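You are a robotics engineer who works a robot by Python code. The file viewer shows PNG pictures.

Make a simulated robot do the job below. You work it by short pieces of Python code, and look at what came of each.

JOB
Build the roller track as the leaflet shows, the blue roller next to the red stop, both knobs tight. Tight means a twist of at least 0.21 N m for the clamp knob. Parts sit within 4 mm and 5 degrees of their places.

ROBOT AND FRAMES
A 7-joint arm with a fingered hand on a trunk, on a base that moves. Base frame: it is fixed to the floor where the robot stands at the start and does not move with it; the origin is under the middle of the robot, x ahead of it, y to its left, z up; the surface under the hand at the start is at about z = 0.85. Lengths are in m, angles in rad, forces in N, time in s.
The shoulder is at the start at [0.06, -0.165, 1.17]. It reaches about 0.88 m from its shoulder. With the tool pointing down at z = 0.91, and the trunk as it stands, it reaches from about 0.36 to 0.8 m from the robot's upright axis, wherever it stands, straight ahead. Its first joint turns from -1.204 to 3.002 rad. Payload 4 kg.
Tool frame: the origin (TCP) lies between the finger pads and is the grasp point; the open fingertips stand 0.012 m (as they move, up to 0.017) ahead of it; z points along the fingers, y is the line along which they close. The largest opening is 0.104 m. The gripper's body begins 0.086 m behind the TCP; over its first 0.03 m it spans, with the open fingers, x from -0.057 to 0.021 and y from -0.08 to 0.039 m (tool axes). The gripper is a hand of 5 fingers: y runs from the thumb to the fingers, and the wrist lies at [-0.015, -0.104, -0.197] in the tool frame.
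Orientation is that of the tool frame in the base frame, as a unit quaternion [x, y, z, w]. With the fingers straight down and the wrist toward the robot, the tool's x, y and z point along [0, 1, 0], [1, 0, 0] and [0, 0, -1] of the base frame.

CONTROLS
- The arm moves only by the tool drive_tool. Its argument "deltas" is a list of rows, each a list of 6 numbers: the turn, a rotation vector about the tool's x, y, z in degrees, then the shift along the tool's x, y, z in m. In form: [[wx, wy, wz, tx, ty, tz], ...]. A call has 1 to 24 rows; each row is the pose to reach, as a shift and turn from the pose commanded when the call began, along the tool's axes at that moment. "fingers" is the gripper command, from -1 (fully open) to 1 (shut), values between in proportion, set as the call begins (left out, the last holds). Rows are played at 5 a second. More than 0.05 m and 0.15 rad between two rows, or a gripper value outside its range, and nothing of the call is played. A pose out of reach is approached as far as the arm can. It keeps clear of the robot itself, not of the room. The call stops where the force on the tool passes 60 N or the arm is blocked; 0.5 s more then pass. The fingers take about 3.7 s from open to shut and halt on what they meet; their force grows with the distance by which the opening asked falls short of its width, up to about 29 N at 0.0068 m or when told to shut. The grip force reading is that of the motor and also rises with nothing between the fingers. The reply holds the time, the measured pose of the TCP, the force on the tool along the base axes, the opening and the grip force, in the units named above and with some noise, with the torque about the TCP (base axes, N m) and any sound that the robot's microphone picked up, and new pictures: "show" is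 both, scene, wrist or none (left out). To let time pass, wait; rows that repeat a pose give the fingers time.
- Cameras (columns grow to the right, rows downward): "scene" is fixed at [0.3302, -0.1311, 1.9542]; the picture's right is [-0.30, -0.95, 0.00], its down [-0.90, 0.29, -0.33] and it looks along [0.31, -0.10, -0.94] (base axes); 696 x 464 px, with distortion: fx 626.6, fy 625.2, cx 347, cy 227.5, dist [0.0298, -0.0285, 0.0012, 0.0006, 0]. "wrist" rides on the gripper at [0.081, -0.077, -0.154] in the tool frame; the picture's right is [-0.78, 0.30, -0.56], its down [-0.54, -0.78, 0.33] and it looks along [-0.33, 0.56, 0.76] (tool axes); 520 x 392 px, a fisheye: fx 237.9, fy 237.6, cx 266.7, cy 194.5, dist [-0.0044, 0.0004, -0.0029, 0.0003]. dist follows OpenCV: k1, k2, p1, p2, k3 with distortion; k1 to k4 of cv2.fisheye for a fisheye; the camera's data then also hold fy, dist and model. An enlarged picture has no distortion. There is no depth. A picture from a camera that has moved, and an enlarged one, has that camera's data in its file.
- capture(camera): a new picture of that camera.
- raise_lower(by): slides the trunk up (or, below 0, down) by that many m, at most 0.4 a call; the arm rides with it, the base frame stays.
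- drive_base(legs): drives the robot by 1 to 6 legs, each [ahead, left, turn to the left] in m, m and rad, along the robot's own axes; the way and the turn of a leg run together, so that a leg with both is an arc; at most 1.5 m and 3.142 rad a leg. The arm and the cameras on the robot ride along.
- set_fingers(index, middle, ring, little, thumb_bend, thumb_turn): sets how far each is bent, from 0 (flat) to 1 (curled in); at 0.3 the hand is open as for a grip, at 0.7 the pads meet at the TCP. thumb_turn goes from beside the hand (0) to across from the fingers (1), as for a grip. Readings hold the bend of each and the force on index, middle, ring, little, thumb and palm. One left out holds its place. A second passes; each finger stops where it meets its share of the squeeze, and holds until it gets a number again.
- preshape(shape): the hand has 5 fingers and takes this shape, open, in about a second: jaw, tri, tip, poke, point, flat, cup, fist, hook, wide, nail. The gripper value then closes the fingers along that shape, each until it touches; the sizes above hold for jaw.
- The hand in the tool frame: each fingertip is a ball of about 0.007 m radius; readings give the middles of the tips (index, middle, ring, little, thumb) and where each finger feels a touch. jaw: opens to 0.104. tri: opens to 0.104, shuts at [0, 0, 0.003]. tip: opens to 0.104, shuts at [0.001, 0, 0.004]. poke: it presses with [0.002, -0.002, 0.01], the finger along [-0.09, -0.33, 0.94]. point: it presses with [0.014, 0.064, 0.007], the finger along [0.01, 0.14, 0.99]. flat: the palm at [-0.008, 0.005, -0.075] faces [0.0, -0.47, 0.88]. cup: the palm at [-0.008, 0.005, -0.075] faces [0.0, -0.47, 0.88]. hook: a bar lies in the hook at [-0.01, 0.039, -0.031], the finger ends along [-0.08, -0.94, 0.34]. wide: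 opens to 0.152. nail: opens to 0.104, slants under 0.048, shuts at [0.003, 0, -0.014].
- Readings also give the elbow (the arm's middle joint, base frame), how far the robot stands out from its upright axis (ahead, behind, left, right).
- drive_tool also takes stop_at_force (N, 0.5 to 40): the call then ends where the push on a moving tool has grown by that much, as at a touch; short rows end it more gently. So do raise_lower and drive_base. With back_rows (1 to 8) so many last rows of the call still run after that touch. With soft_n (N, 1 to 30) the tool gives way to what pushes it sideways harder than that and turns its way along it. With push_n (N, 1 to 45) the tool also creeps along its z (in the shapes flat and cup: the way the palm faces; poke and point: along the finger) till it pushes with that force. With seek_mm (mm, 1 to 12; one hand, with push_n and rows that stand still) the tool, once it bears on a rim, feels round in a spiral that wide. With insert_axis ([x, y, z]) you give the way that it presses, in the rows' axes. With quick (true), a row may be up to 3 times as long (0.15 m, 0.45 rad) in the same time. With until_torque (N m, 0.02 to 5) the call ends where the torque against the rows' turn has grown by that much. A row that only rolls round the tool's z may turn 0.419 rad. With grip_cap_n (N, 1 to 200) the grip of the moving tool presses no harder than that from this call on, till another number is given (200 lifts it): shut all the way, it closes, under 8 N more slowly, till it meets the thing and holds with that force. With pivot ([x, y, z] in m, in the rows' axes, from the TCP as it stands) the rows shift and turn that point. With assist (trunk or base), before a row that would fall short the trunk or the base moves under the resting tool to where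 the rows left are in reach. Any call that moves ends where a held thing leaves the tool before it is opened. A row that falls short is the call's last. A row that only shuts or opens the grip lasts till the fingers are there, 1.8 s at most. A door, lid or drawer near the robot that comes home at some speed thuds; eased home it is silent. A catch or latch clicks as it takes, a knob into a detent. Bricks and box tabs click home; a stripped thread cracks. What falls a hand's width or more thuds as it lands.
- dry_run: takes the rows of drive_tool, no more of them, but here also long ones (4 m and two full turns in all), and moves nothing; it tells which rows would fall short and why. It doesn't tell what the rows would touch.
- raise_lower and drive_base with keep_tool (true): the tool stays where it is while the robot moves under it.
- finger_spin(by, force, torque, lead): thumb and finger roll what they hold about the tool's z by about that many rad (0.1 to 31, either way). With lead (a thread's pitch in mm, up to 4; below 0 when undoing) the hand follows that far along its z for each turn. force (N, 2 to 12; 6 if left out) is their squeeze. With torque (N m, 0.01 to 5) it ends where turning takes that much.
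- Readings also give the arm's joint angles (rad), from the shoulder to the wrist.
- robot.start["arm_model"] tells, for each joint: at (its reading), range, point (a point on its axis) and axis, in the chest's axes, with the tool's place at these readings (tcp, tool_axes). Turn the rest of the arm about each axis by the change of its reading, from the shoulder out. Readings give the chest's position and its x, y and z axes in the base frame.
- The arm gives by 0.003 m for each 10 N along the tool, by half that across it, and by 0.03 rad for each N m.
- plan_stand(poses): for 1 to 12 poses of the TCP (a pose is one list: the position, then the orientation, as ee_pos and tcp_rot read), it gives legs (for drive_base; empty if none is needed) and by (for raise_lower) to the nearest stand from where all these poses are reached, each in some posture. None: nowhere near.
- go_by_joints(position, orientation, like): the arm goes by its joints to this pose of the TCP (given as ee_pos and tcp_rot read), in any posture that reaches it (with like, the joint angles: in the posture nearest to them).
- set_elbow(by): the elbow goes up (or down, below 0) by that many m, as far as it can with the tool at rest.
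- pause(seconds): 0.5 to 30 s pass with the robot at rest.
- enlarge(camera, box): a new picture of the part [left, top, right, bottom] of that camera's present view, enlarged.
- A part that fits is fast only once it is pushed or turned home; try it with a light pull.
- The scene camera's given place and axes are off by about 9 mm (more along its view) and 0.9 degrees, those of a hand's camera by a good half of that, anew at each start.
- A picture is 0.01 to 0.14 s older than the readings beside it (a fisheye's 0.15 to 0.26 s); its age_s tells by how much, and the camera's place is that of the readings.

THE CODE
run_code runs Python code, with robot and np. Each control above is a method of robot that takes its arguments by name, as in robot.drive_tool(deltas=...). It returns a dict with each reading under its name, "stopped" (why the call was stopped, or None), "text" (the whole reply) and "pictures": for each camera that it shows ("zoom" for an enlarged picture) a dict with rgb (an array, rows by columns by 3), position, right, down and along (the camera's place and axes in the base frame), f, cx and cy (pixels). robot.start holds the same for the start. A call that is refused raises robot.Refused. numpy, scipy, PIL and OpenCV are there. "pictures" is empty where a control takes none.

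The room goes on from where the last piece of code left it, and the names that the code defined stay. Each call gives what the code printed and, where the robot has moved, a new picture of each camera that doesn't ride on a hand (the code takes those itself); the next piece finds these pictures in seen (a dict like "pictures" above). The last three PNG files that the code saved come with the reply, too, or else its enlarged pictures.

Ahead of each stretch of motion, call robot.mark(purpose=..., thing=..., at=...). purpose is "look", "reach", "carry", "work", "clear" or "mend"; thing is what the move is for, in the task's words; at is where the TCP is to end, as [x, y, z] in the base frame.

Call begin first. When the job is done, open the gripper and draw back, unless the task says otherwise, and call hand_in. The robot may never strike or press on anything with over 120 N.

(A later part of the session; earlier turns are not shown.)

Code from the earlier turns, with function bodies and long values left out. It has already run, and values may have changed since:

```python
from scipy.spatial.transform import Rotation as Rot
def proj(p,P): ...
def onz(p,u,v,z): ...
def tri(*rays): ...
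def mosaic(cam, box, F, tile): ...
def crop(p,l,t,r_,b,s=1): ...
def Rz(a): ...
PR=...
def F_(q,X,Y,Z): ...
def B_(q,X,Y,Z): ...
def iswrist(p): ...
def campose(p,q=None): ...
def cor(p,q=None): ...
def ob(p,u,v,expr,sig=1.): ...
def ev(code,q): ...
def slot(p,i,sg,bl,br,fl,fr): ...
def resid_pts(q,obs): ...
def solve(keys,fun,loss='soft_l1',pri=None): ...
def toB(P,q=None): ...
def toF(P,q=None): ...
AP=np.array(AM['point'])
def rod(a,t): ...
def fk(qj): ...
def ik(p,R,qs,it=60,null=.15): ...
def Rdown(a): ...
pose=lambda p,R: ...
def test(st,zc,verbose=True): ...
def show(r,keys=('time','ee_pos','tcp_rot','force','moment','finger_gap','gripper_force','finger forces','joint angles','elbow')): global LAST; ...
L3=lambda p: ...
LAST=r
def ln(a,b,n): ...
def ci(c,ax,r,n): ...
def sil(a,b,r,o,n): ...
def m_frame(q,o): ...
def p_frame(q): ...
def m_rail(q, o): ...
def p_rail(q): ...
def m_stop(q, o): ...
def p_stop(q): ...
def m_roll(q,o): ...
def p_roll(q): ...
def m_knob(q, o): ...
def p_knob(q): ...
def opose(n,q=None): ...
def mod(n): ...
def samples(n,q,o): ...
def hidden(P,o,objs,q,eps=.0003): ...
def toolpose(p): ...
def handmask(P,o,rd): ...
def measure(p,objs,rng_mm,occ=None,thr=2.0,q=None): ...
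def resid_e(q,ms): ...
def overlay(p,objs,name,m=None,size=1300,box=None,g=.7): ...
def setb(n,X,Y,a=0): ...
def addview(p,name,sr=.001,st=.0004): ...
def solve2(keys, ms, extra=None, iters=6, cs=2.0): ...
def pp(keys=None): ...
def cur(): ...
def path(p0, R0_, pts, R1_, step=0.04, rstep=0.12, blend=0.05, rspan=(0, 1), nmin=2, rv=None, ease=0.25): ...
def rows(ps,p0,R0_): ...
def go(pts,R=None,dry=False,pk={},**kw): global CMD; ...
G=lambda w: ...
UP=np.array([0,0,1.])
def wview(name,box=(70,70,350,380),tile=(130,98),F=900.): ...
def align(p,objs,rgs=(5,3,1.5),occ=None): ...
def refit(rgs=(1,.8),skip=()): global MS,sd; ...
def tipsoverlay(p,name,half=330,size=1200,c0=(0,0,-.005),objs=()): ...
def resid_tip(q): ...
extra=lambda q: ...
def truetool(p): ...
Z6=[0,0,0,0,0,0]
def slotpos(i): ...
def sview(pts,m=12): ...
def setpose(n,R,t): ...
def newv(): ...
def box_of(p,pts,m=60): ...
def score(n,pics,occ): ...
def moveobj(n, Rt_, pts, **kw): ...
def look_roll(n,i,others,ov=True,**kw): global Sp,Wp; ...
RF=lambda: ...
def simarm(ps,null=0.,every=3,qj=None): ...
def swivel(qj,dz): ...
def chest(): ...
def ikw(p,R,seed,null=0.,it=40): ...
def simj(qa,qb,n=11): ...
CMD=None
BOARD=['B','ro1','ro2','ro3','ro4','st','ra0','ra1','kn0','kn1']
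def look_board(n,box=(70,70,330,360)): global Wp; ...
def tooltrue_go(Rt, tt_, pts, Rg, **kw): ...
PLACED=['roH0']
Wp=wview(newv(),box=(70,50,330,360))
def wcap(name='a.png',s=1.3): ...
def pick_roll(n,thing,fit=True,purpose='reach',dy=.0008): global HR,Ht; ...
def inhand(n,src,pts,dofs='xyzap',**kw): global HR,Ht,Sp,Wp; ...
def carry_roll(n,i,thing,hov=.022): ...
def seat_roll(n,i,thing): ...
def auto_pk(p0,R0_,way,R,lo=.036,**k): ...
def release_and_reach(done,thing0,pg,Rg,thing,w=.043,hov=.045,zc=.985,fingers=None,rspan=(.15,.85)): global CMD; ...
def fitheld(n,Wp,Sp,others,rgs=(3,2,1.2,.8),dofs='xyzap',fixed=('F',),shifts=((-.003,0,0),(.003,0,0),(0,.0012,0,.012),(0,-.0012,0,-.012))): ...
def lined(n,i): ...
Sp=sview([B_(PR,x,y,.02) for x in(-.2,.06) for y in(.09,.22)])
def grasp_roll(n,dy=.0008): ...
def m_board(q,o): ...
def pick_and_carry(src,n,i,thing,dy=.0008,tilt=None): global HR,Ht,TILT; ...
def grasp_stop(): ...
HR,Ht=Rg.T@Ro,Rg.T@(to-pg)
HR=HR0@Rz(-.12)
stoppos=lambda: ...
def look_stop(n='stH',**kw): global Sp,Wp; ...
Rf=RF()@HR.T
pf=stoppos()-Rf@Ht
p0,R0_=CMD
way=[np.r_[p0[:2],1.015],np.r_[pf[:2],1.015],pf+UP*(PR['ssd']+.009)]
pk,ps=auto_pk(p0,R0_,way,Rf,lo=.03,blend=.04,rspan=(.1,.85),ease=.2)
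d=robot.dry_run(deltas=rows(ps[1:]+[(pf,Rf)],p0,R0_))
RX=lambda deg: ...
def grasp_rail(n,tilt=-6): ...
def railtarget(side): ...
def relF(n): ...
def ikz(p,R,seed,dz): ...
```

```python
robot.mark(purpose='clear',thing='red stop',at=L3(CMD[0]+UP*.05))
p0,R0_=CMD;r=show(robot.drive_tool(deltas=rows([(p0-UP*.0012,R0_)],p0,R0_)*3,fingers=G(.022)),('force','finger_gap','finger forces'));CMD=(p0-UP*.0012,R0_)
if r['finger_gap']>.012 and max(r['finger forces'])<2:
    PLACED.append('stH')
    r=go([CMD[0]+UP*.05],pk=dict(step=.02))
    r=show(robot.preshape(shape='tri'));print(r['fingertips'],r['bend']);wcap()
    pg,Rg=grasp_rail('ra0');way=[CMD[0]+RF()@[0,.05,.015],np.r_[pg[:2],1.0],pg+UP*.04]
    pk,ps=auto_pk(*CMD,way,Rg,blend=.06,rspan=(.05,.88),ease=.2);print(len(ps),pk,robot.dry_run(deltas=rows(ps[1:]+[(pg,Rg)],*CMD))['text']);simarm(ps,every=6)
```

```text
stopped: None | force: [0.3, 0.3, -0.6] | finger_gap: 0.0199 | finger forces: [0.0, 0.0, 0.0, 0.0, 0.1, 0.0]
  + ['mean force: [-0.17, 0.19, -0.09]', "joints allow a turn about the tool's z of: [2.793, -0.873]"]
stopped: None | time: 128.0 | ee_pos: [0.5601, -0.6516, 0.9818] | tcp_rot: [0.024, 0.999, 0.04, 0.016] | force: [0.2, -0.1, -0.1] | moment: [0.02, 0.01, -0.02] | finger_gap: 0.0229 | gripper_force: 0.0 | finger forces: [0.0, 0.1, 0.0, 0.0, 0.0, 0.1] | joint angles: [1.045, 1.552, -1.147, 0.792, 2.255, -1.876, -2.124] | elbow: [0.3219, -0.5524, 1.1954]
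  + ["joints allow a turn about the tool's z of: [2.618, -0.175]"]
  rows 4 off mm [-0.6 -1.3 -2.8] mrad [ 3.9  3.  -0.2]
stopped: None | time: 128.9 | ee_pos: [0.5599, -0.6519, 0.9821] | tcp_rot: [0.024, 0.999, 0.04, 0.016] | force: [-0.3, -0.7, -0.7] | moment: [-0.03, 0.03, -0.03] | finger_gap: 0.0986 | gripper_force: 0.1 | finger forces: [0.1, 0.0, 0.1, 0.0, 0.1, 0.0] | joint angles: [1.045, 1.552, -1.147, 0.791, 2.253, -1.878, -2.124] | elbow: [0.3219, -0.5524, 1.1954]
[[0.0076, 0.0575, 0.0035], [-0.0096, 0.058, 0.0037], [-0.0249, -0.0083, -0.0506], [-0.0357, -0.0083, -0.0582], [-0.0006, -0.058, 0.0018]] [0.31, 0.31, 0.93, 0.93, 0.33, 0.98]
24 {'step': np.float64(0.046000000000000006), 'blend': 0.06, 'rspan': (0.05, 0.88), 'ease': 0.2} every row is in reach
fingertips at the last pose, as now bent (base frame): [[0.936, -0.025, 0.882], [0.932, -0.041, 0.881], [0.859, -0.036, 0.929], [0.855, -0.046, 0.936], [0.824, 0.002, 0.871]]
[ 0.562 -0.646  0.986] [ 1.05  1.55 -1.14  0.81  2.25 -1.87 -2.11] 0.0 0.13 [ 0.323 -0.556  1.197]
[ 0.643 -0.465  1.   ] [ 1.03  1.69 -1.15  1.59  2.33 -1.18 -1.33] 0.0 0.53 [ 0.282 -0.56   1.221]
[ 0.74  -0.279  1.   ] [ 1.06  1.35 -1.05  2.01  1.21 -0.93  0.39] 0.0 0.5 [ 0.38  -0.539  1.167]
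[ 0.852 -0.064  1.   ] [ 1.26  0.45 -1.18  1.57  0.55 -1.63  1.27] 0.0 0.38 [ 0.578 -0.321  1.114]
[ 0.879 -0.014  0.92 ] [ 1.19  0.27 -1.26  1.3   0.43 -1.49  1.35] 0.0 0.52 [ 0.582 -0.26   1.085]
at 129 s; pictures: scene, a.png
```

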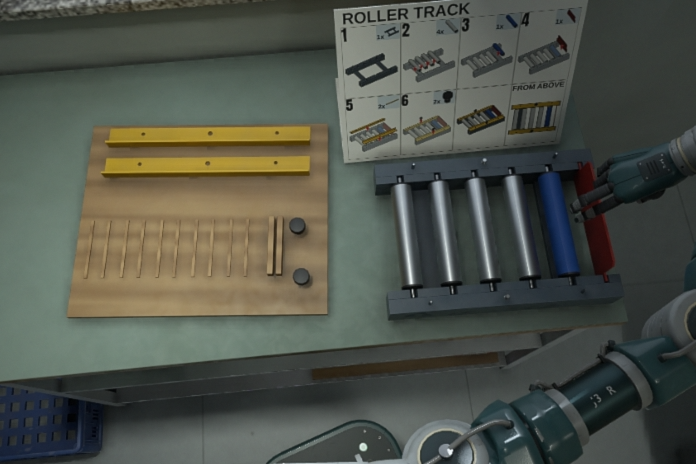

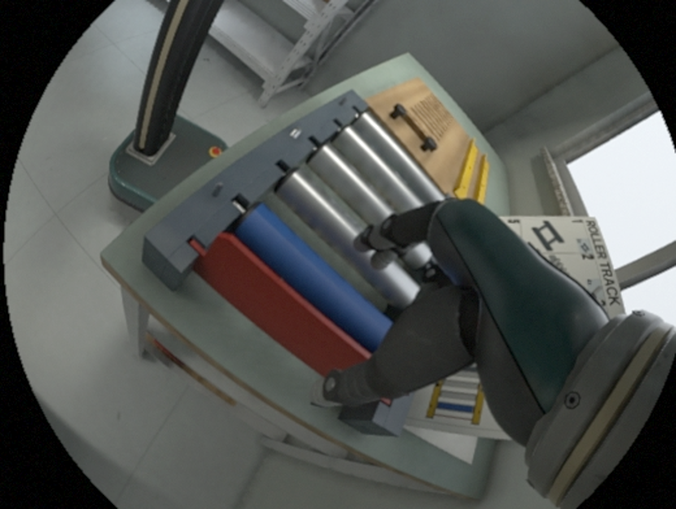

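```python
def grasp_rail(n,tilt=-6):
    Ro,to=opose(n);return to+Ro@[.0018,.0005,.0165],Rdown(PR[n+'_a'])@RX(tilt)
pg,Rg=grasp_rail('ra0');way=[CMD[0]+RF()@[0,.05,.015],np.r_[pg[:2],1.0],pg+UP*.035]
pk,ps=auto_pk(*CMD,way,Rg,blend=.06,rspan=(.05,.88),ease=.2)
robot.mark(purpose='reach',thing='yellow rail',at=L3(pg))
r=go(way,Rg,pk=pk,fingers=G(.016));print(r['fingertips'])
Rt,tt_=look_board('ra0',box=(90,50,380,385));R,t=opose('ra0')
overlay(Wp,BOARD,'a.png',size=1000,box=box_of(Wp,[t+R@[x,y,0] for x in(0,.1) for y in(-.15,.2)]))
```

```text
stopped: None | time: 134.5 | ee_pos: [0.8792, -0.0173, 0.9147] | tcp_rot: [0.804, 0.592, 0.032, 0.04] | force: [0.4, 0.3, 0.5] | moment: [0.0, -0.02, 0.01] | finger_gap: 0.0159 | gripper_force: 0.1 | finger forces: [0.0, 0.0, 0.0, 0.0, 0.0, 0.1] | joint angles: [1.192, 0.283, -1.278, 1.314, 0.438, -1.48, 1.368] | elbow: [0.5818, -0.2614, 1.0853]
  + ["joints allow a turn about the tool's z of: [1.222, -2.094]"]
  rows 24 off mm [ 0.9 -2.2 -0.3] mrad [ 4.6  1.  -2.2]
[[0.0096, 0.0153, 0.0047], [-0.0086, 0.0147, 0.0041], [-0.0249, -0.0067, -0.0559], [-0.0363, -0.0086, -0.0621], [0.0, -0.016, 0.0028]]
align (132, 0.19, 0.99) [-0.3  0.6 -0.7  0.5  0.3 -1. ]
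ra0 in tool [ 0.6 -8.5 50.9] [0.0013 0.9949 0.1013] true-read [0.1 0.4 0.3]
at 135 s; pictures: scene, a.png
```

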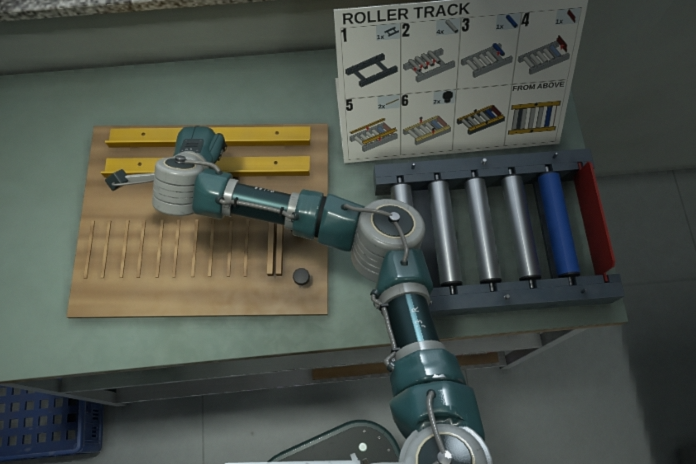

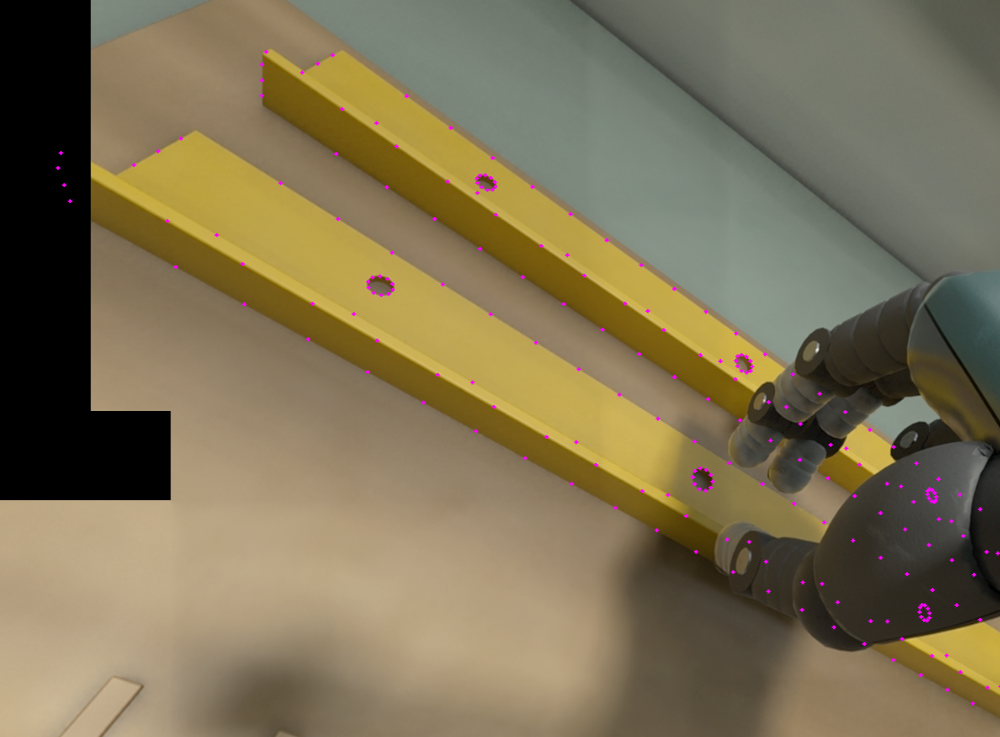

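```python
def grasp_rail(n,tilt=-6):
    Ro,to=opose(n);return to+Ro@[.0021,-.0002,.0168],Rdown(PR[n+'_a'])@RX(tilt)
def pick_rail(n,side):
    global HR,Ht
    Rt,tt_=truetool(Wp);Ro,to=opose(n);pg,Rg=grasp_rail(n)
    robot.mark(purpose='reach',thing='yellow rail',at=L3(pg))
    r=tooltrue_go(Rt,tt_,[pg+UP*.02,pg],Rg,pk=dict(step=.008,blend=.01,rspan=(0,.5)),stop_at_force=5)
    if r['stopped']: return False
    r=show(robot.drive_tool(deltas=[Z6],fingers=1,grip_cap_n=28));print(r['fingertips'])
    HR,Ht=Rg.T@Ro,Rg.T@(to-pg)
    if not(r['gripper_force']>12 and np.linalg.norm(r['force'])<12): return False
    robot.mark(purpose='carry',thing='yellow rail',at=L3(railtarget(side)[1]+UP*.017))
    r=go([CMD[0]+UP*.02],pk=dict(step=.005));return r['stopped'] is None
def rail_inhand(n,src):
    Ro,to=opose(src)
    ms=inhand(n,src,[to+Ro@[x,y,.03] for x in(-.01,.05) for y in(-.2,.2)],dofs='xyzapr',rgs=(8,6,5,4,3,2,1.2,.8),shifts=((.003,0,0),(-.003,0,0),(0,0,0,0,.06),(0,0,0,0,-.06)))
    print(HR,Ht);overlay(Sp,[n],'b.png',ms[1][1],size=1100);R,t=opose(n);overlay(Wp,[n],'a.png',ms[0][1],size=900,box=box_of(Wp,[t+R@[x,y,0] for x in(0,.04) for y in(-.1,.2)]))
ok=pick_rail('ra0',1)
if ok: rail_inhand('raF','ra0')
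else: wcap()
```

```text
stopped: None | time: 136.6 | ee_pos: [0.8776, -0.0176, 0.8785] | tcp_rot: [0.803, 0.593, 0.03, 0.045] | force: [-0.1, 0.4, -0.4] | moment: [-0.01, 0.02, 0.0] | finger_gap: 0.0159 | gripper_force: 0.1 | finger forces: [0.1, 0.0, 0.1, 0.0, 0.1, 0.1] | joint angles: [1.155, 0.276, -1.323, 1.279, 0.405, -1.426, 1.408] | elbow: [0.5756, -0.2606, 1.072]
  + ["joints allow a turn about the tool's z of: [1.047, -2.094]"]
  rows 6 off mm [ 0.3 -3.4 -1.9] mrad [-1.3  0.2 -1.2]
stopped: None | time: 137.7 | ee_pos: [0.8775, -0.0176, 0.8782] | tcp_rot: [0.804, 0.593, 0.03, 0.046] | force: [-0.2, 0.4, -0.2] | moment: [0.01, -0.02, -0.02] | finger_gap: 0.0003 | gripper_force: 27.7 | finger forces: [8.0, 6.3, 0.1, 0.0, 14.3, 0.0] | joint angles: [1.154, 0.276, -1.323, 1.279, 0.405, -1.426, 1.408] | elbow: [0.5756, -0.2606, 1.072]
  + ['mean force: [0.29, -0.11, 0.37]', 'touch: [[0.0094, 0.0029, 0.0046], [-0.0084, 0.0036, 0.0028], -, -, [0.0002, -0.001, 0.0035]]', "joints allow a turn about the tool's z of: [1.047, -2.094]"]
[[0.0091, 0.0069, 0.0043], [-0.0089, 0.0084, 0.0031], [-0.0245, -0.0071, -0.0571], [-0.0363, -0.0078, -0.0628], [-0.0002, -0.0063, 0.0029]]
stopped: None | time: 139.2 | ee_pos: [0.8784, -0.0166, 0.8998] | tcp_rot: [0.804, 0.593, 0.03, 0.044] | force: [0.0, 0.0, -2.0] | moment: [0.01, 0.03, 0.01] | finger_gap: 0.0003 | gripper_force: 28.0 | finger forces: [14.1, 11.6, 0.0, 0.0, 25.6, 0.0] | joint angles: [1.178, 0.281, -1.3, 1.302, 0.422, -1.461, 1.388] | elbow: [0.5777, -0.2627, 1.0807]
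  + ['touch: [[0.0083, 0.0027, 0.0036], [-0.0112, 0.0033, 0.0033], -, -, [-0.0006, -0.0013, 0.0033]]', "joints allow a turn about the tool's z of: [1.047, -2.094]"]
  rows 6 off mm [ 1.1 -2.4 -0.6] mrad [ 0.4  1.5 -2.3]
align (62, 0.13, 0.98) [-0.4 -2.1  0.4 -1.8 -0.3 -2. ]
scores [67, 33, 48, 67, 67] fit (172, 0.67, 0.85) view [ 0.1  3.  -1.4 -0.6  0.  -1.3]
raF in frame mm [164.92 515.02  23.54] yaw,pitch,roll mrad [-73.6  21.4  -2.7]
in tool [ 1.35 -1.27 19.07] [-0.0005  0.9919  0.1269]
[[-0.0005  1.     -0.0017]
 [ 0.9919  0.0007  0.1269]
 [ 0.1269 -0.0016 -0.9919]] [ 0.0014 -0.0013  0.0191]
at 139 s; pictures: scene, b.png, a.png
```

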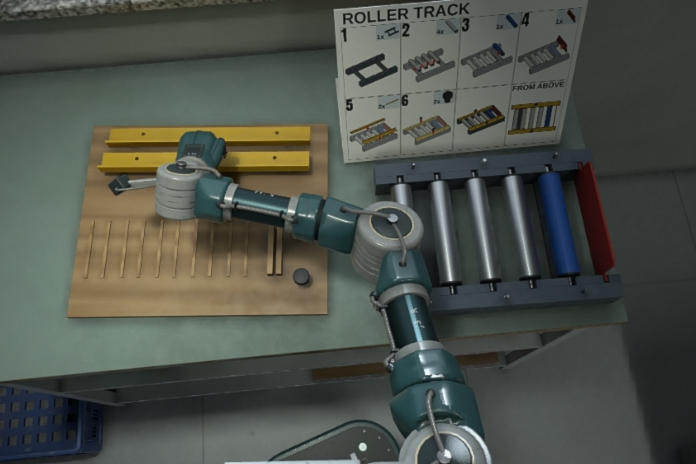

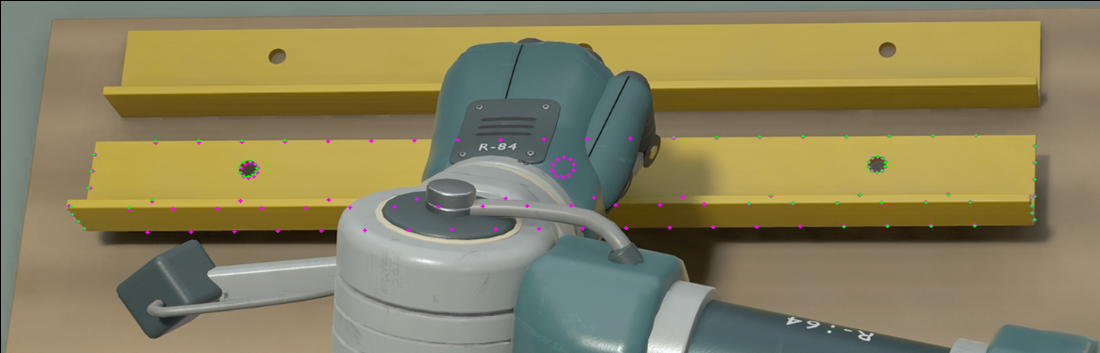

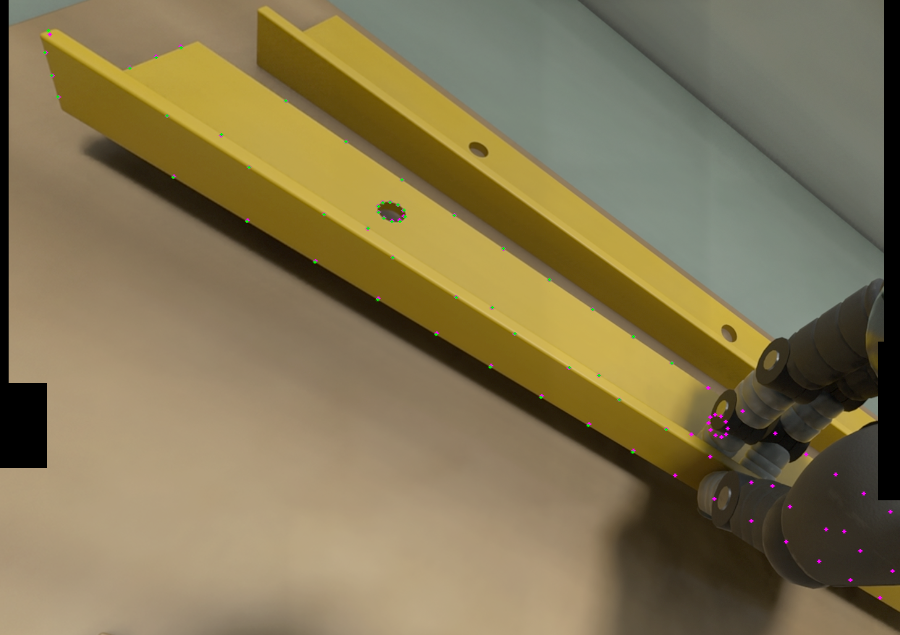

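```python
def look_rail(n,side,ov=True,**kw):
    global Wp,Sp
    Rt_,tt_=railtarget(side);R,t=opose(n)
    Wp=wview(newv(),box=(90,50,380,385));Sp=sview([t+R@[x,y,z] for x in(-.01,.05) for y in(-.2,.2) for z in(-.02,.02)])
    align(Wp,['F']+PLACED,(4,3,2,1),['F',n]+PLACED)
    ms=fitheld(n,Wp,Sp,['F']+PLACED,dofs='xyzapr',fixed=['F']+PLACED,shifts=((.003,0,0),(-.003,0,0),(0,0,0,0,.06),(0,0,0,0,-.06),(0,0,0,.012),(0,0,0,-.012)),**kw)
    R,t=opose(n);errs=[]
    for y in(PR['a'],0,-PR['a']):
        h_=toF(t+R@[PR['rhx'],y,0]);e=h_-[side*PR['wp'],side*y,PR['H']];errs.append(e);print('hole off pin mm',np.round(e*1e3,2))
    if ov:
        overlay(Sp,['F',n]+PLACED,'b.png',ms[1][1],size=1200);overlay(Wp,['F',n]+PLACED,'a.png',ms[0][1],size=900,box=box_of(Wp,[t+R@[x,y,z] for x in(0,.04) for y in(-.1,.2) for z in(-.02,.02)]))
    return np.array(errs)
# settle the poses of the parts already in the frame
Sp=sview([F_(PR,x,y,.06) for x in(-.14,.14) for y in(-.2,.2)])
for n,i in zip(PLACED[:5],(3,2,1,0,4)):
    setpose(n,RF(),slotpos(i));fitheld(n,None,Sp,['F']+[p for p in PLACED if p!=n],dofs='xy',rgs=(1.5,1,.8),shifts=())
setpose('stH',RF(),stoppos());fitheld('stH',None,Sp,['F']+PLACED[:5],dofs='xzr',rgs=(1.5,1,.8),shifts=())
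Rr,tr=railtarget(1);Rf=Rr@HR.T;pf=tr-Rf@Ht;p0,R0_=CMD
way=[F_(PR,.14,.51,.145),F_(PR,.105,0,.145),pf+UP*.056+RF()[:,0]*.001]
pk,ps=auto_pk(p0,R0_,way,Rf,lo=.028,blend=.05,rspan=(.1,.85),ease=.25)
d=robot.dry_run(deltas=rows(ps[1:]+[(pf,Rf)],p0,R0_));print(len(ps),pk,d['text'].split('\n')[0])
if d['text'].startswith('every row'):
    robot.mark(purpose='carry',thing='yellow rail',at=L3(pf))
    r=go(way,Rf,pk=pk);p,R=cur();setpose('raF',R@HR,p+R@Ht)
    if r['stopped'] is None: e=look_rail('raF',1,rgs=(6,4,3,2,1.2,.8))
```

```text
scores [51] fit (81, 0.81, 0.89) view []
roH0 in frame mm [  0.19 -48.98  43.35] yaw,pitch,roll mrad [0. 0. 0.]
scores [64] fit (85, 0.45, 0.88) view []
roH1 in frame mm [ 0.3  19.18 43.35] yaw,pitch,roll mrad [0. 0. 0.]
scores [50] fit (80, 0.84, 0.86) view []
roH2 in frame mm [ 0.57 86.82 43.35] yaw,pitch,roll mrad [0. 0. 0.]
scores [29] fit (57, 1.32, 0.72) view []
roH3 in frame mm [  0.14 155.29  43.35] yaw,pitch,roll mrad [0. 0. 0.]
scores [68] fit (90, 0.43, 0.91) view []
roH4 in frame mm [   0.12 -116.66   43.35] yaw,pitch,roll mrad [0. 0. 0.]
scores [35] fit (61, 1.08, 0.93) view []
stH in frame mm [   0.67 -174.81   15.53] yaw,pitch,roll mrad [ 0.   0.  -3.4]
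24 {'step': np.float64(0.034), 'blend': 0.05, 'rspan': (0.1, 0.85), 'ease': 0.25} every row is in reach
stopped: None | time: 144.4 | ee_pos: [0.6994, -0.5059, 0.9823] | tcp_rot: [0.782, 0.621, 0.04, 0.049] | force: [0.0, 0.6, -2.1] | moment: [0.01, 0.02, -0.04] | finger_gap: 0.0003 | gripper_force: 28.3 | finger forces: [14.2, 13.3, 0.0, 0.0, 27.5, 0.1] | joint angles: [0.956, 1.768, -1.159, 1.937, 1.059, -0.726, 0.817] | elbow: [0.2607, -0.5543, 1.2378]
  + ['touch: [[0.0065, 0.0024, 0.003], [-0.0087, 0.0044, 0.0025], -, -, [-0.0013, -0.0009, 0.0027]]', "joints allow a turn about the tool's z of: [2.443, -3.316]"]
  rows 24 off mm [-0.1 -1.7 -2.6] mrad [ 3.5 -0.1 -0.3]
align (196, 0.46, 0.81) [-2.1 -4.   1.9 -1.2  0.2  0.6]
scores [12, 7, 14, 9, 13, 12, 13] fit (217, 0.45, 0.83) view [-1.9 -0.4  1.3 -0.3  0.2  0.7]
raF in frame mm [ 89.42   0.69 111.94] yaw,pitch,roll mrad [-52.2 -42.2 -17.9]
in tool [  4.05 -12.26  14.28] [-0.0509  0.9954  0.0817]
hole off pin mm [-4.74 -0.85 57.58]
hole off pin mm [-11.56  -0.65  59.91]
hole off pin mm [-18.39  -0.45  62.23]
at 144 s; pictures: scene, b.png, a.png
```

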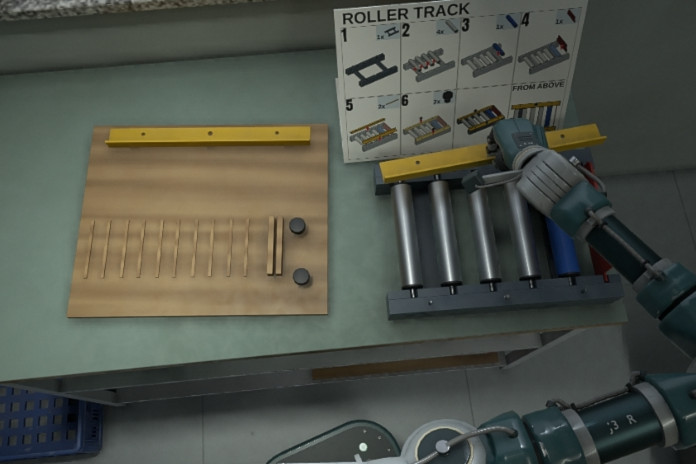

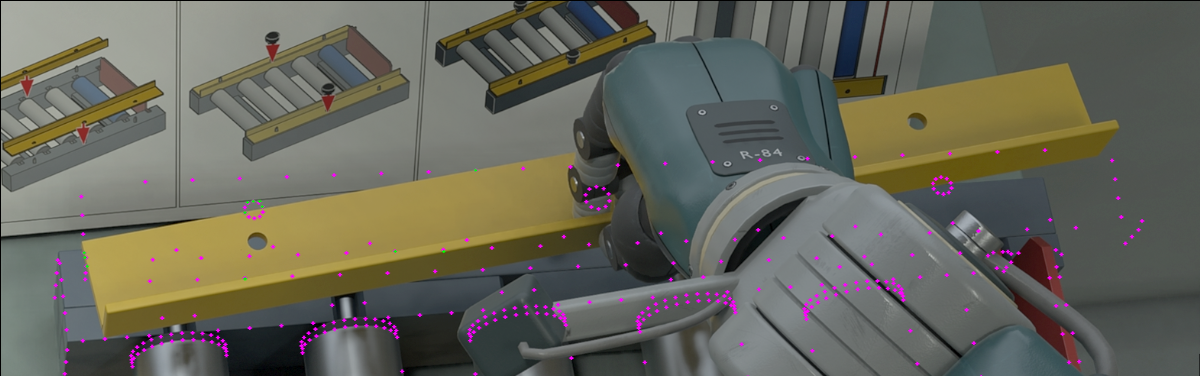

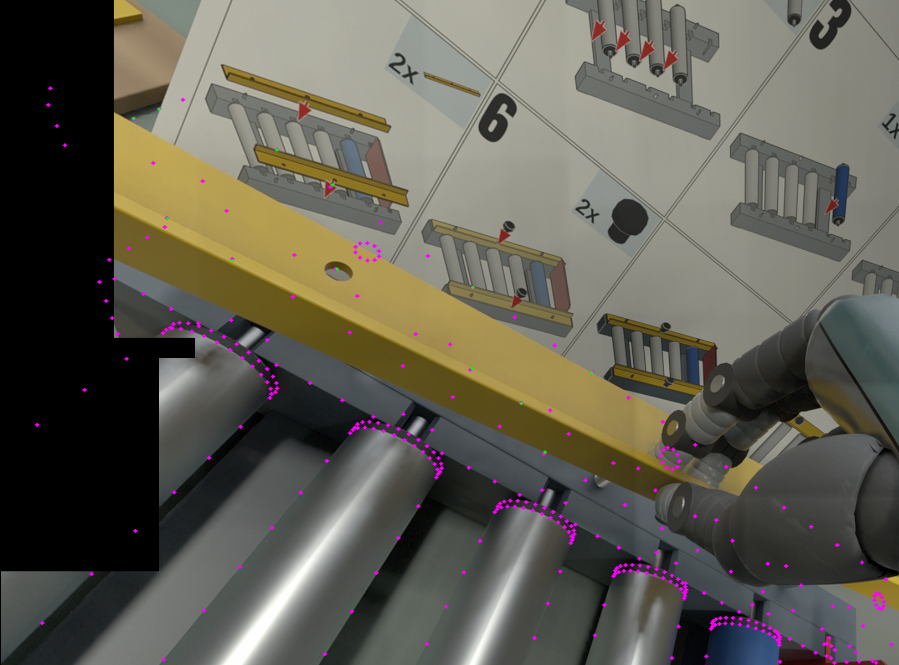

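```python
def coarse_rail(n,pics):
    R0_,t0=opose(n);piv=t0+R0_@[.002,0,.013];best=None
    Pl=np.array([[x,y,z] for x,z in((.036,.004),(.025,.004),(.012,.004),(0,.002),(.001,.02)) for y in np.linspace(-.19,.19,39)]);ms_=[]
    for p in pics:
        im=p['rgb'].astype(float);ms_.append((cor(p),(im[...,0]>1.7*im[...,2]+8)&(im[...,1]>1.5*im[...,2]+6)&(im[...,1]>.6*im[...,0])))
    for a in np.arange(-.25,.25,.006):
        for r_ in np.arange(-.12,.121,.012):
            dR=Rz(a)@Rot.from_rotvec(R0_[:,0]*r_).as_matrix();R=dR@R0_;t=piv+dR@(t0-piv);s=0
            for c,m in ms_:
                uv=np.round(proj(c,Pl@R.T+t)).astype(int);k=(uv[:,0]>=0)&(uv[:,0]<m.shape[1])&(uv[:,1]>=0)&(uv[:,1]<m.shape[0]);s+=m[uv[k,1],uv[k,0]].sum()
            if best is None or s>best[0]: best=(s,R,t,a,r_)
    setpose(n,best[1],best[2]);print('coarse',best[0],round(best[3],3),round(best[4],3))
def look_rail(n,side,ov=True,rgs=(4,3,2,1.2,.8)):
    global Wp,Sp,HR,Ht
    p,R=cur();setpose(n,R@HR,p+R@Ht);R,t=opose(n)
    Wp=wview(newv(),box=(70,50,370,385));Sp=sview([t+R@[x,y,z] for x in(-.01,.05) for y in(-.2,.2) for z in(-.02,.02)])
    coarse_rail(n,[Wp,Sp]);align(Wp,['F']+PLACED,(4,3,2,1),['F',n]+PLACED)
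    ms=fitheld(n,Wp,Sp,['F']+PLACED,dofs='xyzapr',fixed=['F']+PLACED,shifts=((.003,0,0),(-.003,0,0),(0,0,0,0,.06),(0,0,0,0,-.06),(0,0,0,.012),(0,0,0,-.012)),rgs=rgs)
    R,t=opose(n);errs=[];Rt,tt_=truetool(Wp);HR,Ht=Rt.T@R,Rt.T@(t-tt_)
    for y in(PR['a'],0,-PR['a']):
        h_=toF(t+R@[PR['rhx'],y,0]);e=h_-[side*PR['wp'],side*y,PR['H']];errs.append(e);print('hole off pin mm',np.round(e*1e3,2))
    overlay(Sp,['F',n]+PLACED,'b.png',ms[1][1],size=1200)
    if ov: overlay(Wp,['F',n]+PLACED,'a.png',ms[0][1],size=900,box=box_of(Wp,[t+R@[x,y,z] for x in(0,.04) for y in(-.1,.2) for z in(-.02,.02)]))
    return np.array(errs)
e=look_rail('raF',1,False);print(LAST['fingertips'][:2],LAST['fingertips'][4])
r=show(robot.pause(seconds=1),('force','finger forces','fingertips'))
e=look_rail('raF',1,False)
```

```text
coarse 248 0.104 -0.024
align (305, 0.65, 0.76) [-1.2 -2.5  1.9 -0.9  0.   0.8]
scores [82, 40, 20, 82, 82, 82, 82] fit (405, 0.55, 0.83) view [-1.6 -1.9  1.9 -0.8  0.1  0.7]
raF in frame mm [ 97.32  -2.48 112.39] yaw,pitch,roll mrad [118.7  36.8  10.8]
in tool [ 0.96 -4.26 14.88] [0.1185 0.9798 0.1613]
hole off pin mm [-19.16  -0.32  59.71]
hole off pin mm [-3.81  0.6  58.3 ]
hole off pin mm [11.55  1.52 56.9 ]
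[[0.008, 0.0062, 0.0034], [-0.008, 0.0081, 0.003]] [-0.0008, -0.0065, 0.0025]
stopped: None | force: [-0.1, 0.3, -2.8] | finger forces: [13.6, 13.5, 0.0, 0.1, 27.1, 0.0] | fingertips: [[0.008, 0.0062, 0.0034], [-0.008, 0.0081, 0.003], [-0.0253, -0.004, -0.0658], [-0.0366, -0.0052, -0.0709], [-0.0008, -0.0065, 0.0025]]
  + ['mean force: [0.07, 0.05, -2.39]', 'touch: [[0.0075, 0.0013, 0.0037], [-0.0084, 0.0044, 0.003], -, -, [-0.0002, -0.0008, 0.0028]]']
coarse 251 -0.034 -0.048
align (308, 0.67, 0.78) [-0.6 -3.2  1.4 -1.3 -0.   0.6]
scores [59, 23, 23, 62, 59, 60, 62] fit (405, 0.72, 0.81) view [ 0.6  0.5  0.9 -0.3 -0.3  0.7]
raF in frame mm [ 98.29  -2.38 109.67] yaw,pitch,roll mrad [108.3  29.   -1. ]
in tool [ 0.99 -3.55 16.91] [0.1087 0.9826 0.1507]
hole off pin mm [-16.84  -0.34  55.67]
hole off pin mm [-2.8   0.42 55.79]
hole off pin mm [11.24  1.18 55.92]
at 145 s; pictures: scene, b.png
```

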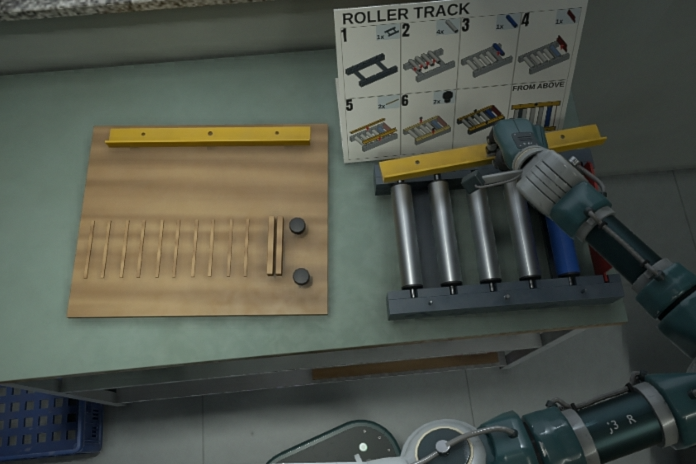

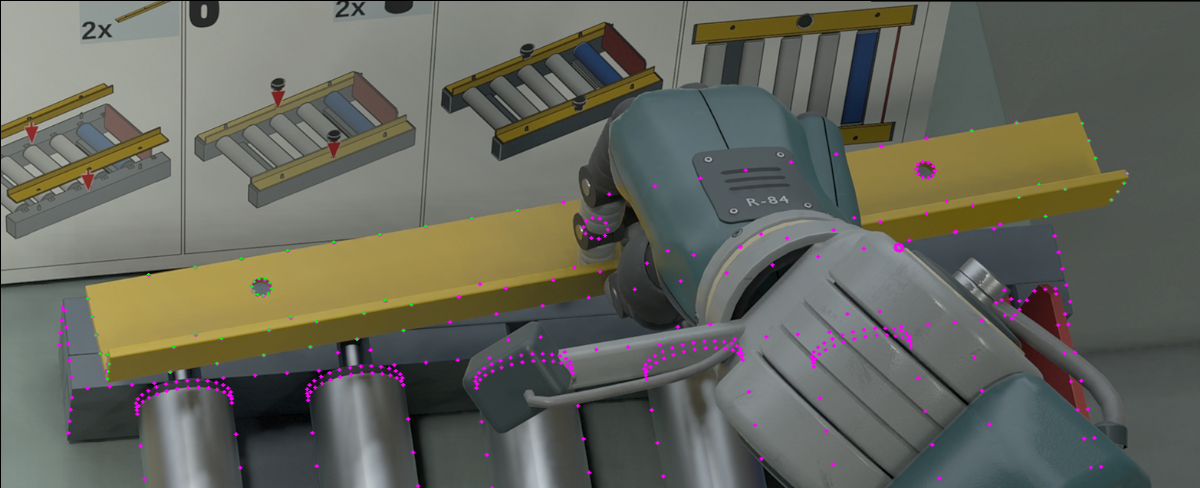

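```python
Rr,tr=railtarget(1)
r=moveobj('raF',Rr@Rz(-.002),[tr+UP*.045+Rr[:,0]*.001,tr+UP*.022],pk=dict(step=.005,rstep=.02,blend=.01,rspan=(0,.7),ease=.3))
e=look_rail('raF',1)
```

```text
stopped: None | time: 148.0 | ee_pos: [0.7025, -0.5055, 0.947] | tcp_rot: [0.813, 0.577, 0.047, 0.062] | force: [1.2, 0.4, -1.2] | moment: [0.02, 0.03, 0.04] | finger_gap: 0.0003 | gripper_force: 27.5 | finger forces: [13.2, 14.3, 0.0, 0.0, 27.2, 0.0] | joint angles: [0.93, 1.723, -1.236, 1.955, 0.791, -0.733, 1.127] | elbow: [0.2764, -0.5582, 1.2284]
  + ['touch: [[0.0063, 0.0012, 0.0026], [-0.0097, 0.0048, 0.004], -, -, [-0.0005, -0.0009, 0.0023]]', "joints allow a turn about the tool's z of: [2.269, -0.349]"]
  rows 12 off mm [ 0.4 -2.8 -3.4] mrad [ 2.4 -0.6  2.5]
coarse 259 0.002 0.06
align (186, 0.58, 0.85) [-1.   0.2 -0.1  0.9  1.8  1.5]
scores [61, 29, 29, 61, 61, 58, 61] fit (283, 0.68, 0.86) view [-1.1 -1.5  0.3  0.6  1.8  1.5]
raF in frame mm [98.36 -0.46 83.27] yaw,pitch,roll mrad [-8.  20.5 20.3]
in tool [ 0.49 -6.8   9.54] [0.1001 0.9791 0.1773]
hole off pin mm [-1.51 -0.7  32.25]
hole off pin mm [-2.57 -0.67 29.61]
hole off pin mm [-3.63 -0.63 26.98]
at 148 s; pictures: scene, b.png, a.png
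```

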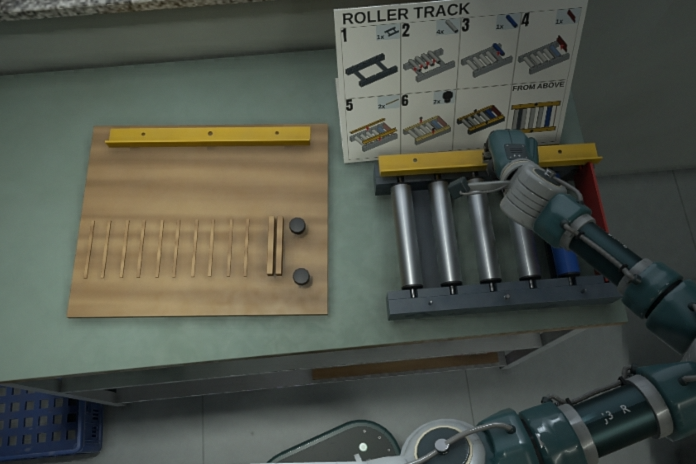

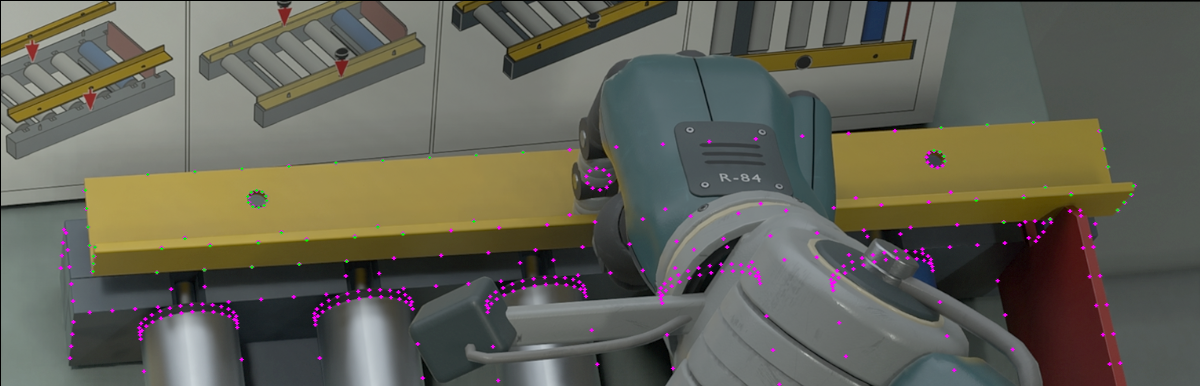

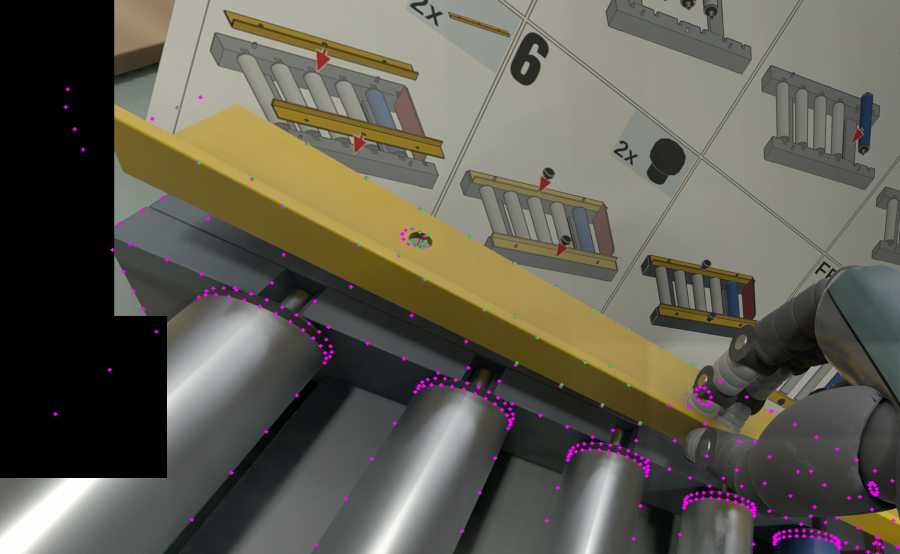

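```python
def holes(n,side):
    R,t=opose(n);errs=np.array([toF(t+R@[PR['rhx'],y,0])-[side*PR['wp'],side*y,PR['H']] for y in(PR['a'],0,-PR['a'])]);print('holes off pins mm',np.round(errs*1e3,1).tolist());return errs
def init_rail(n,yaw,Rt,tt_,tilt=.14,z=.0178):
    HR_=Rot.from_rotvec([0,0,-yaw]).as_matrix()@RX(np.degrees(tilt))@np.array([[0,1,0],[1,0,0],[0,0,-1.]]);setpose(n,Rt@HR_,tt_+Rt@[.001,-.0008-tilt*(z-.0028),z])
Rt,tt_=truetool(Wp);print(Wp.get('age_s'))
for yaw in(.08,.1,.12):
    init_rail('raF',yaw,Rt,tt_);ms=fitheld('raF',Wp,None,['F']+PLACED,dofs='xyzapr',fixed=['F']+PLACED,shifts=(),rgs=(3,2,1.5,1,.8));holes('raF',1)
R,t=opose('raF');overlay(Wp,['F','raF']+PLACED,'a.png',ms[0][1],size=1000,box=box_of(Wp,[t+R@[x,y,z] for x in(0,.04) for y in(-.1,.2) for z in(-.02,.02)]));overlay(Sp,['F','raF']+PLACED,'b.png',size=1300)
ms=fitheld('raF',None,Sp,['F']+PLACED,dofs='xya',shifts=(),rgs=(3,2,1.5,1,.8));holes('raF',1)
```

```text
None
scores [39] fit (231, 0.56, 0.87) view [-0.5 -0.3  0.1  0.8  1.7  1.5]
raF in frame mm [100.73  -0.56  79.89] yaw,pitch,roll mrad [-29.1   9.3  -2.1]
in tool [ 0.65 -5.05 13.16] [0.0792 0.9831 0.1651]
holes off pins mm [[3.6, -1.4, 26.3], [-0.2, -1.3, 26.5], [-4.0, -1.3, 26.8]]
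scores [39] fit (230, 0.55, 0.88) view [-0.5 -0.3  0.1  0.8  1.7  1.5]
raF in frame mm [100.76  -0.55  79.85] yaw,pitch,roll mrad [-29.   9.  -2.]
in tool [ 0.65 -5.04 13.2 ] [0.0792 0.9831 0.1648]
holes off pins mm [[3.6, -1.4, 26.2], [-0.2, -1.3, 26.5], [-3.9, -1.3, 26.8]]
scores [15] fit (210, 0.61, 0.83) view [-0.4 -0.4  0.1  0.8  1.6  1.5]
raF in frame mm [90.68 -3.11 96.55] yaw,pitch,roll mrad [-35.   28.4 -61.9]
in tool [ -2.85 -12.04  -4.83] [0.0722 0.9803 0.184 ]
holes off pins mm [[-5.9, -4.4, 34.7], [-10.3, -4.0, 42.7], [-14.7, -3.7, 50.7]]
scores [30] fit (52, 0.96, 0.87) view []
raF in frame mm [92.04  0.33 96.55] yaw,pitch,roll mrad [-47.3  28.4 -61.9]
holes off pins mm [[-2.9, -1.3, 34.7], [-8.9, -0.9, 42.7], [-14.9, -0.5, 50.7]]
at 148 s; pictures: a.png, b.png
```

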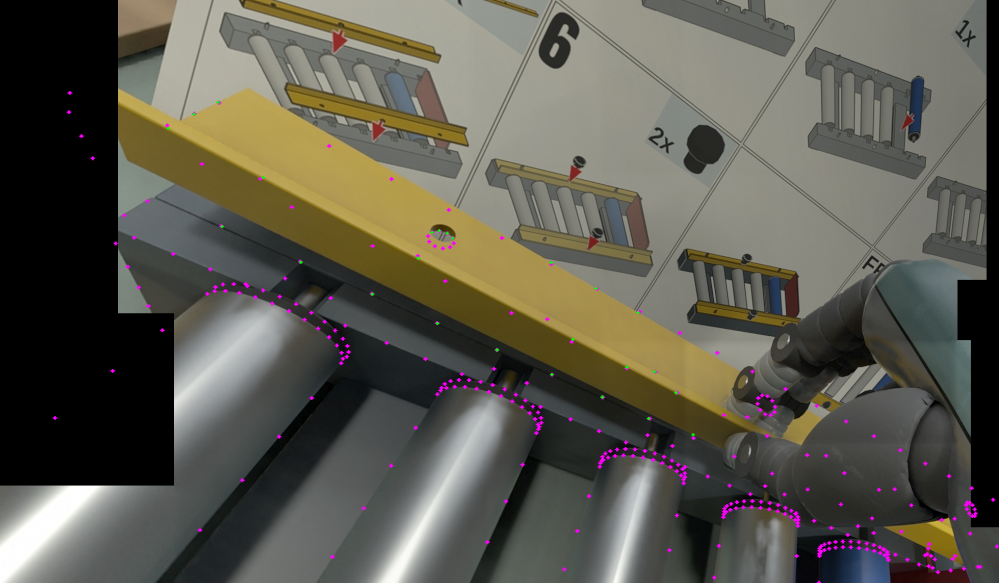

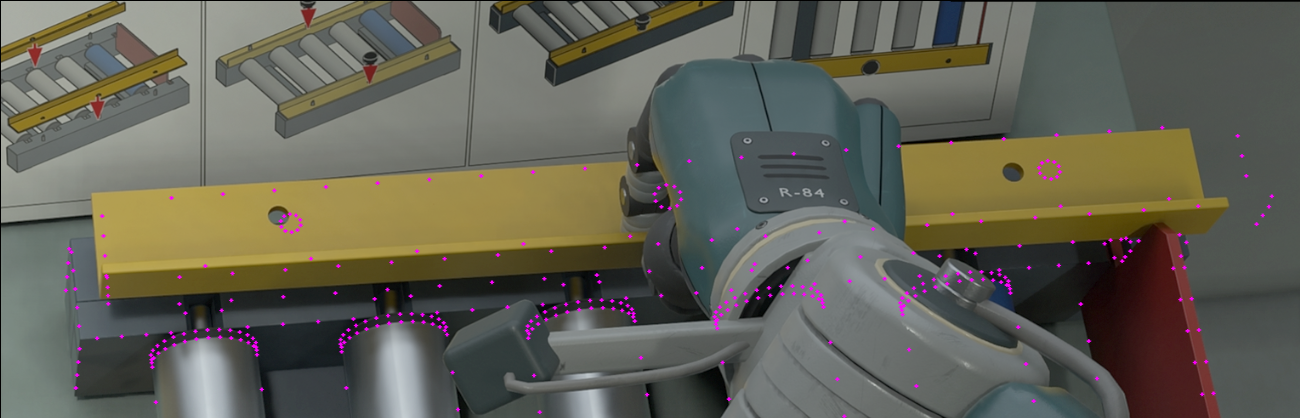

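```python
r=show(robot.pause(seconds=2),('force','finger forces','fingertips'))
Rt,tt_=np.eye(3),np.zeros(3)
def nominal_rail(yaw,tilt=.15,z=.016):
    global HR,Ht
    HR=Rot.from_rotvec([0,0,-yaw]).as_matrix()@RX(np.degrees(tilt))@np.array([[0,1,0],[1,0,0],[0,0,-1.]]);Ht=np.array([.001,-.0015-tilt*(z-.0028),z])
nominal_rail(.1);e=look_rail('raF',1)
keep={k:PR[k] for k in PR if k.startswith('raF')}
ms=fitheld('raF',Wp,None,['F']+PLACED,dofs='xyzapr',fixed=['F']+PLACED,shifts=(),rgs=(1.5,1,.8));holes('raF',1);PR.update(keep)
```

```text
stopped: None | force: [-0.1, 0.3, -3.2] | finger forces: [13.3, 14.3, 0.1, 0.0, 27.3, 0.0] | fingertips: [[0.0066, 0.0056, 0.0034], [-0.0107, 0.0077, 0.0033], [-0.0253, -0.004, -0.0658], [-0.0366, -0.0052, -0.0709], [-0.0009, -0.0049, 0.0031]]
  + ['mean force: [0.42, -0.18, -2.17]', 'touch: [[0.0063, 0.0015, 0.0024], [-0.0099, 0.0044, 0.0032], -, -, [-0.0002, -0.001, 0.003]]']
coarse 257 -0.01 0.024
align (188, 0.66, 0.85) [-1.1  0.3  0.6  0.2  1.6 -0.1]
scores [93, 37, 40, 93, 93, 93, 93] fit (296, 0.56, 0.9) view [-0.5  0.1  0.9  0.2  1.5 -0. ]
raF in frame mm [101.33  -1.62  76.71] yaw,pitch,roll mrad [-17.9   4.3  -1. ]
in tool [-0.09 -3.93 15.25] [0.0887 0.9831 0.16  ]
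hole off pin mm [ 2.73 -2.1  23.35]
hole off pin mm [ 0.4  -2.08 23.48]
hole off pin mm [-1.93 -2.06 23.6 ]
scores [41] fit (232, 0.55, 0.88) view [-0.3  0.4  0.7  0.2  1.5  0. ]
raF in frame mm [99.73 -1.62 78.83] yaw,pitch,roll mrad [-25.9   9.8 -10.4]
in tool [-0.23 -5.17 12.89] [0.0808 0.983  0.1651]
holes off pins mm [[2.1, -2.3, 24.1], [-1.2, -2.3, 25.5], [-4.6, -2.2, 26.8]]
at 150 s; pictures: scene, b.png, a.png
```

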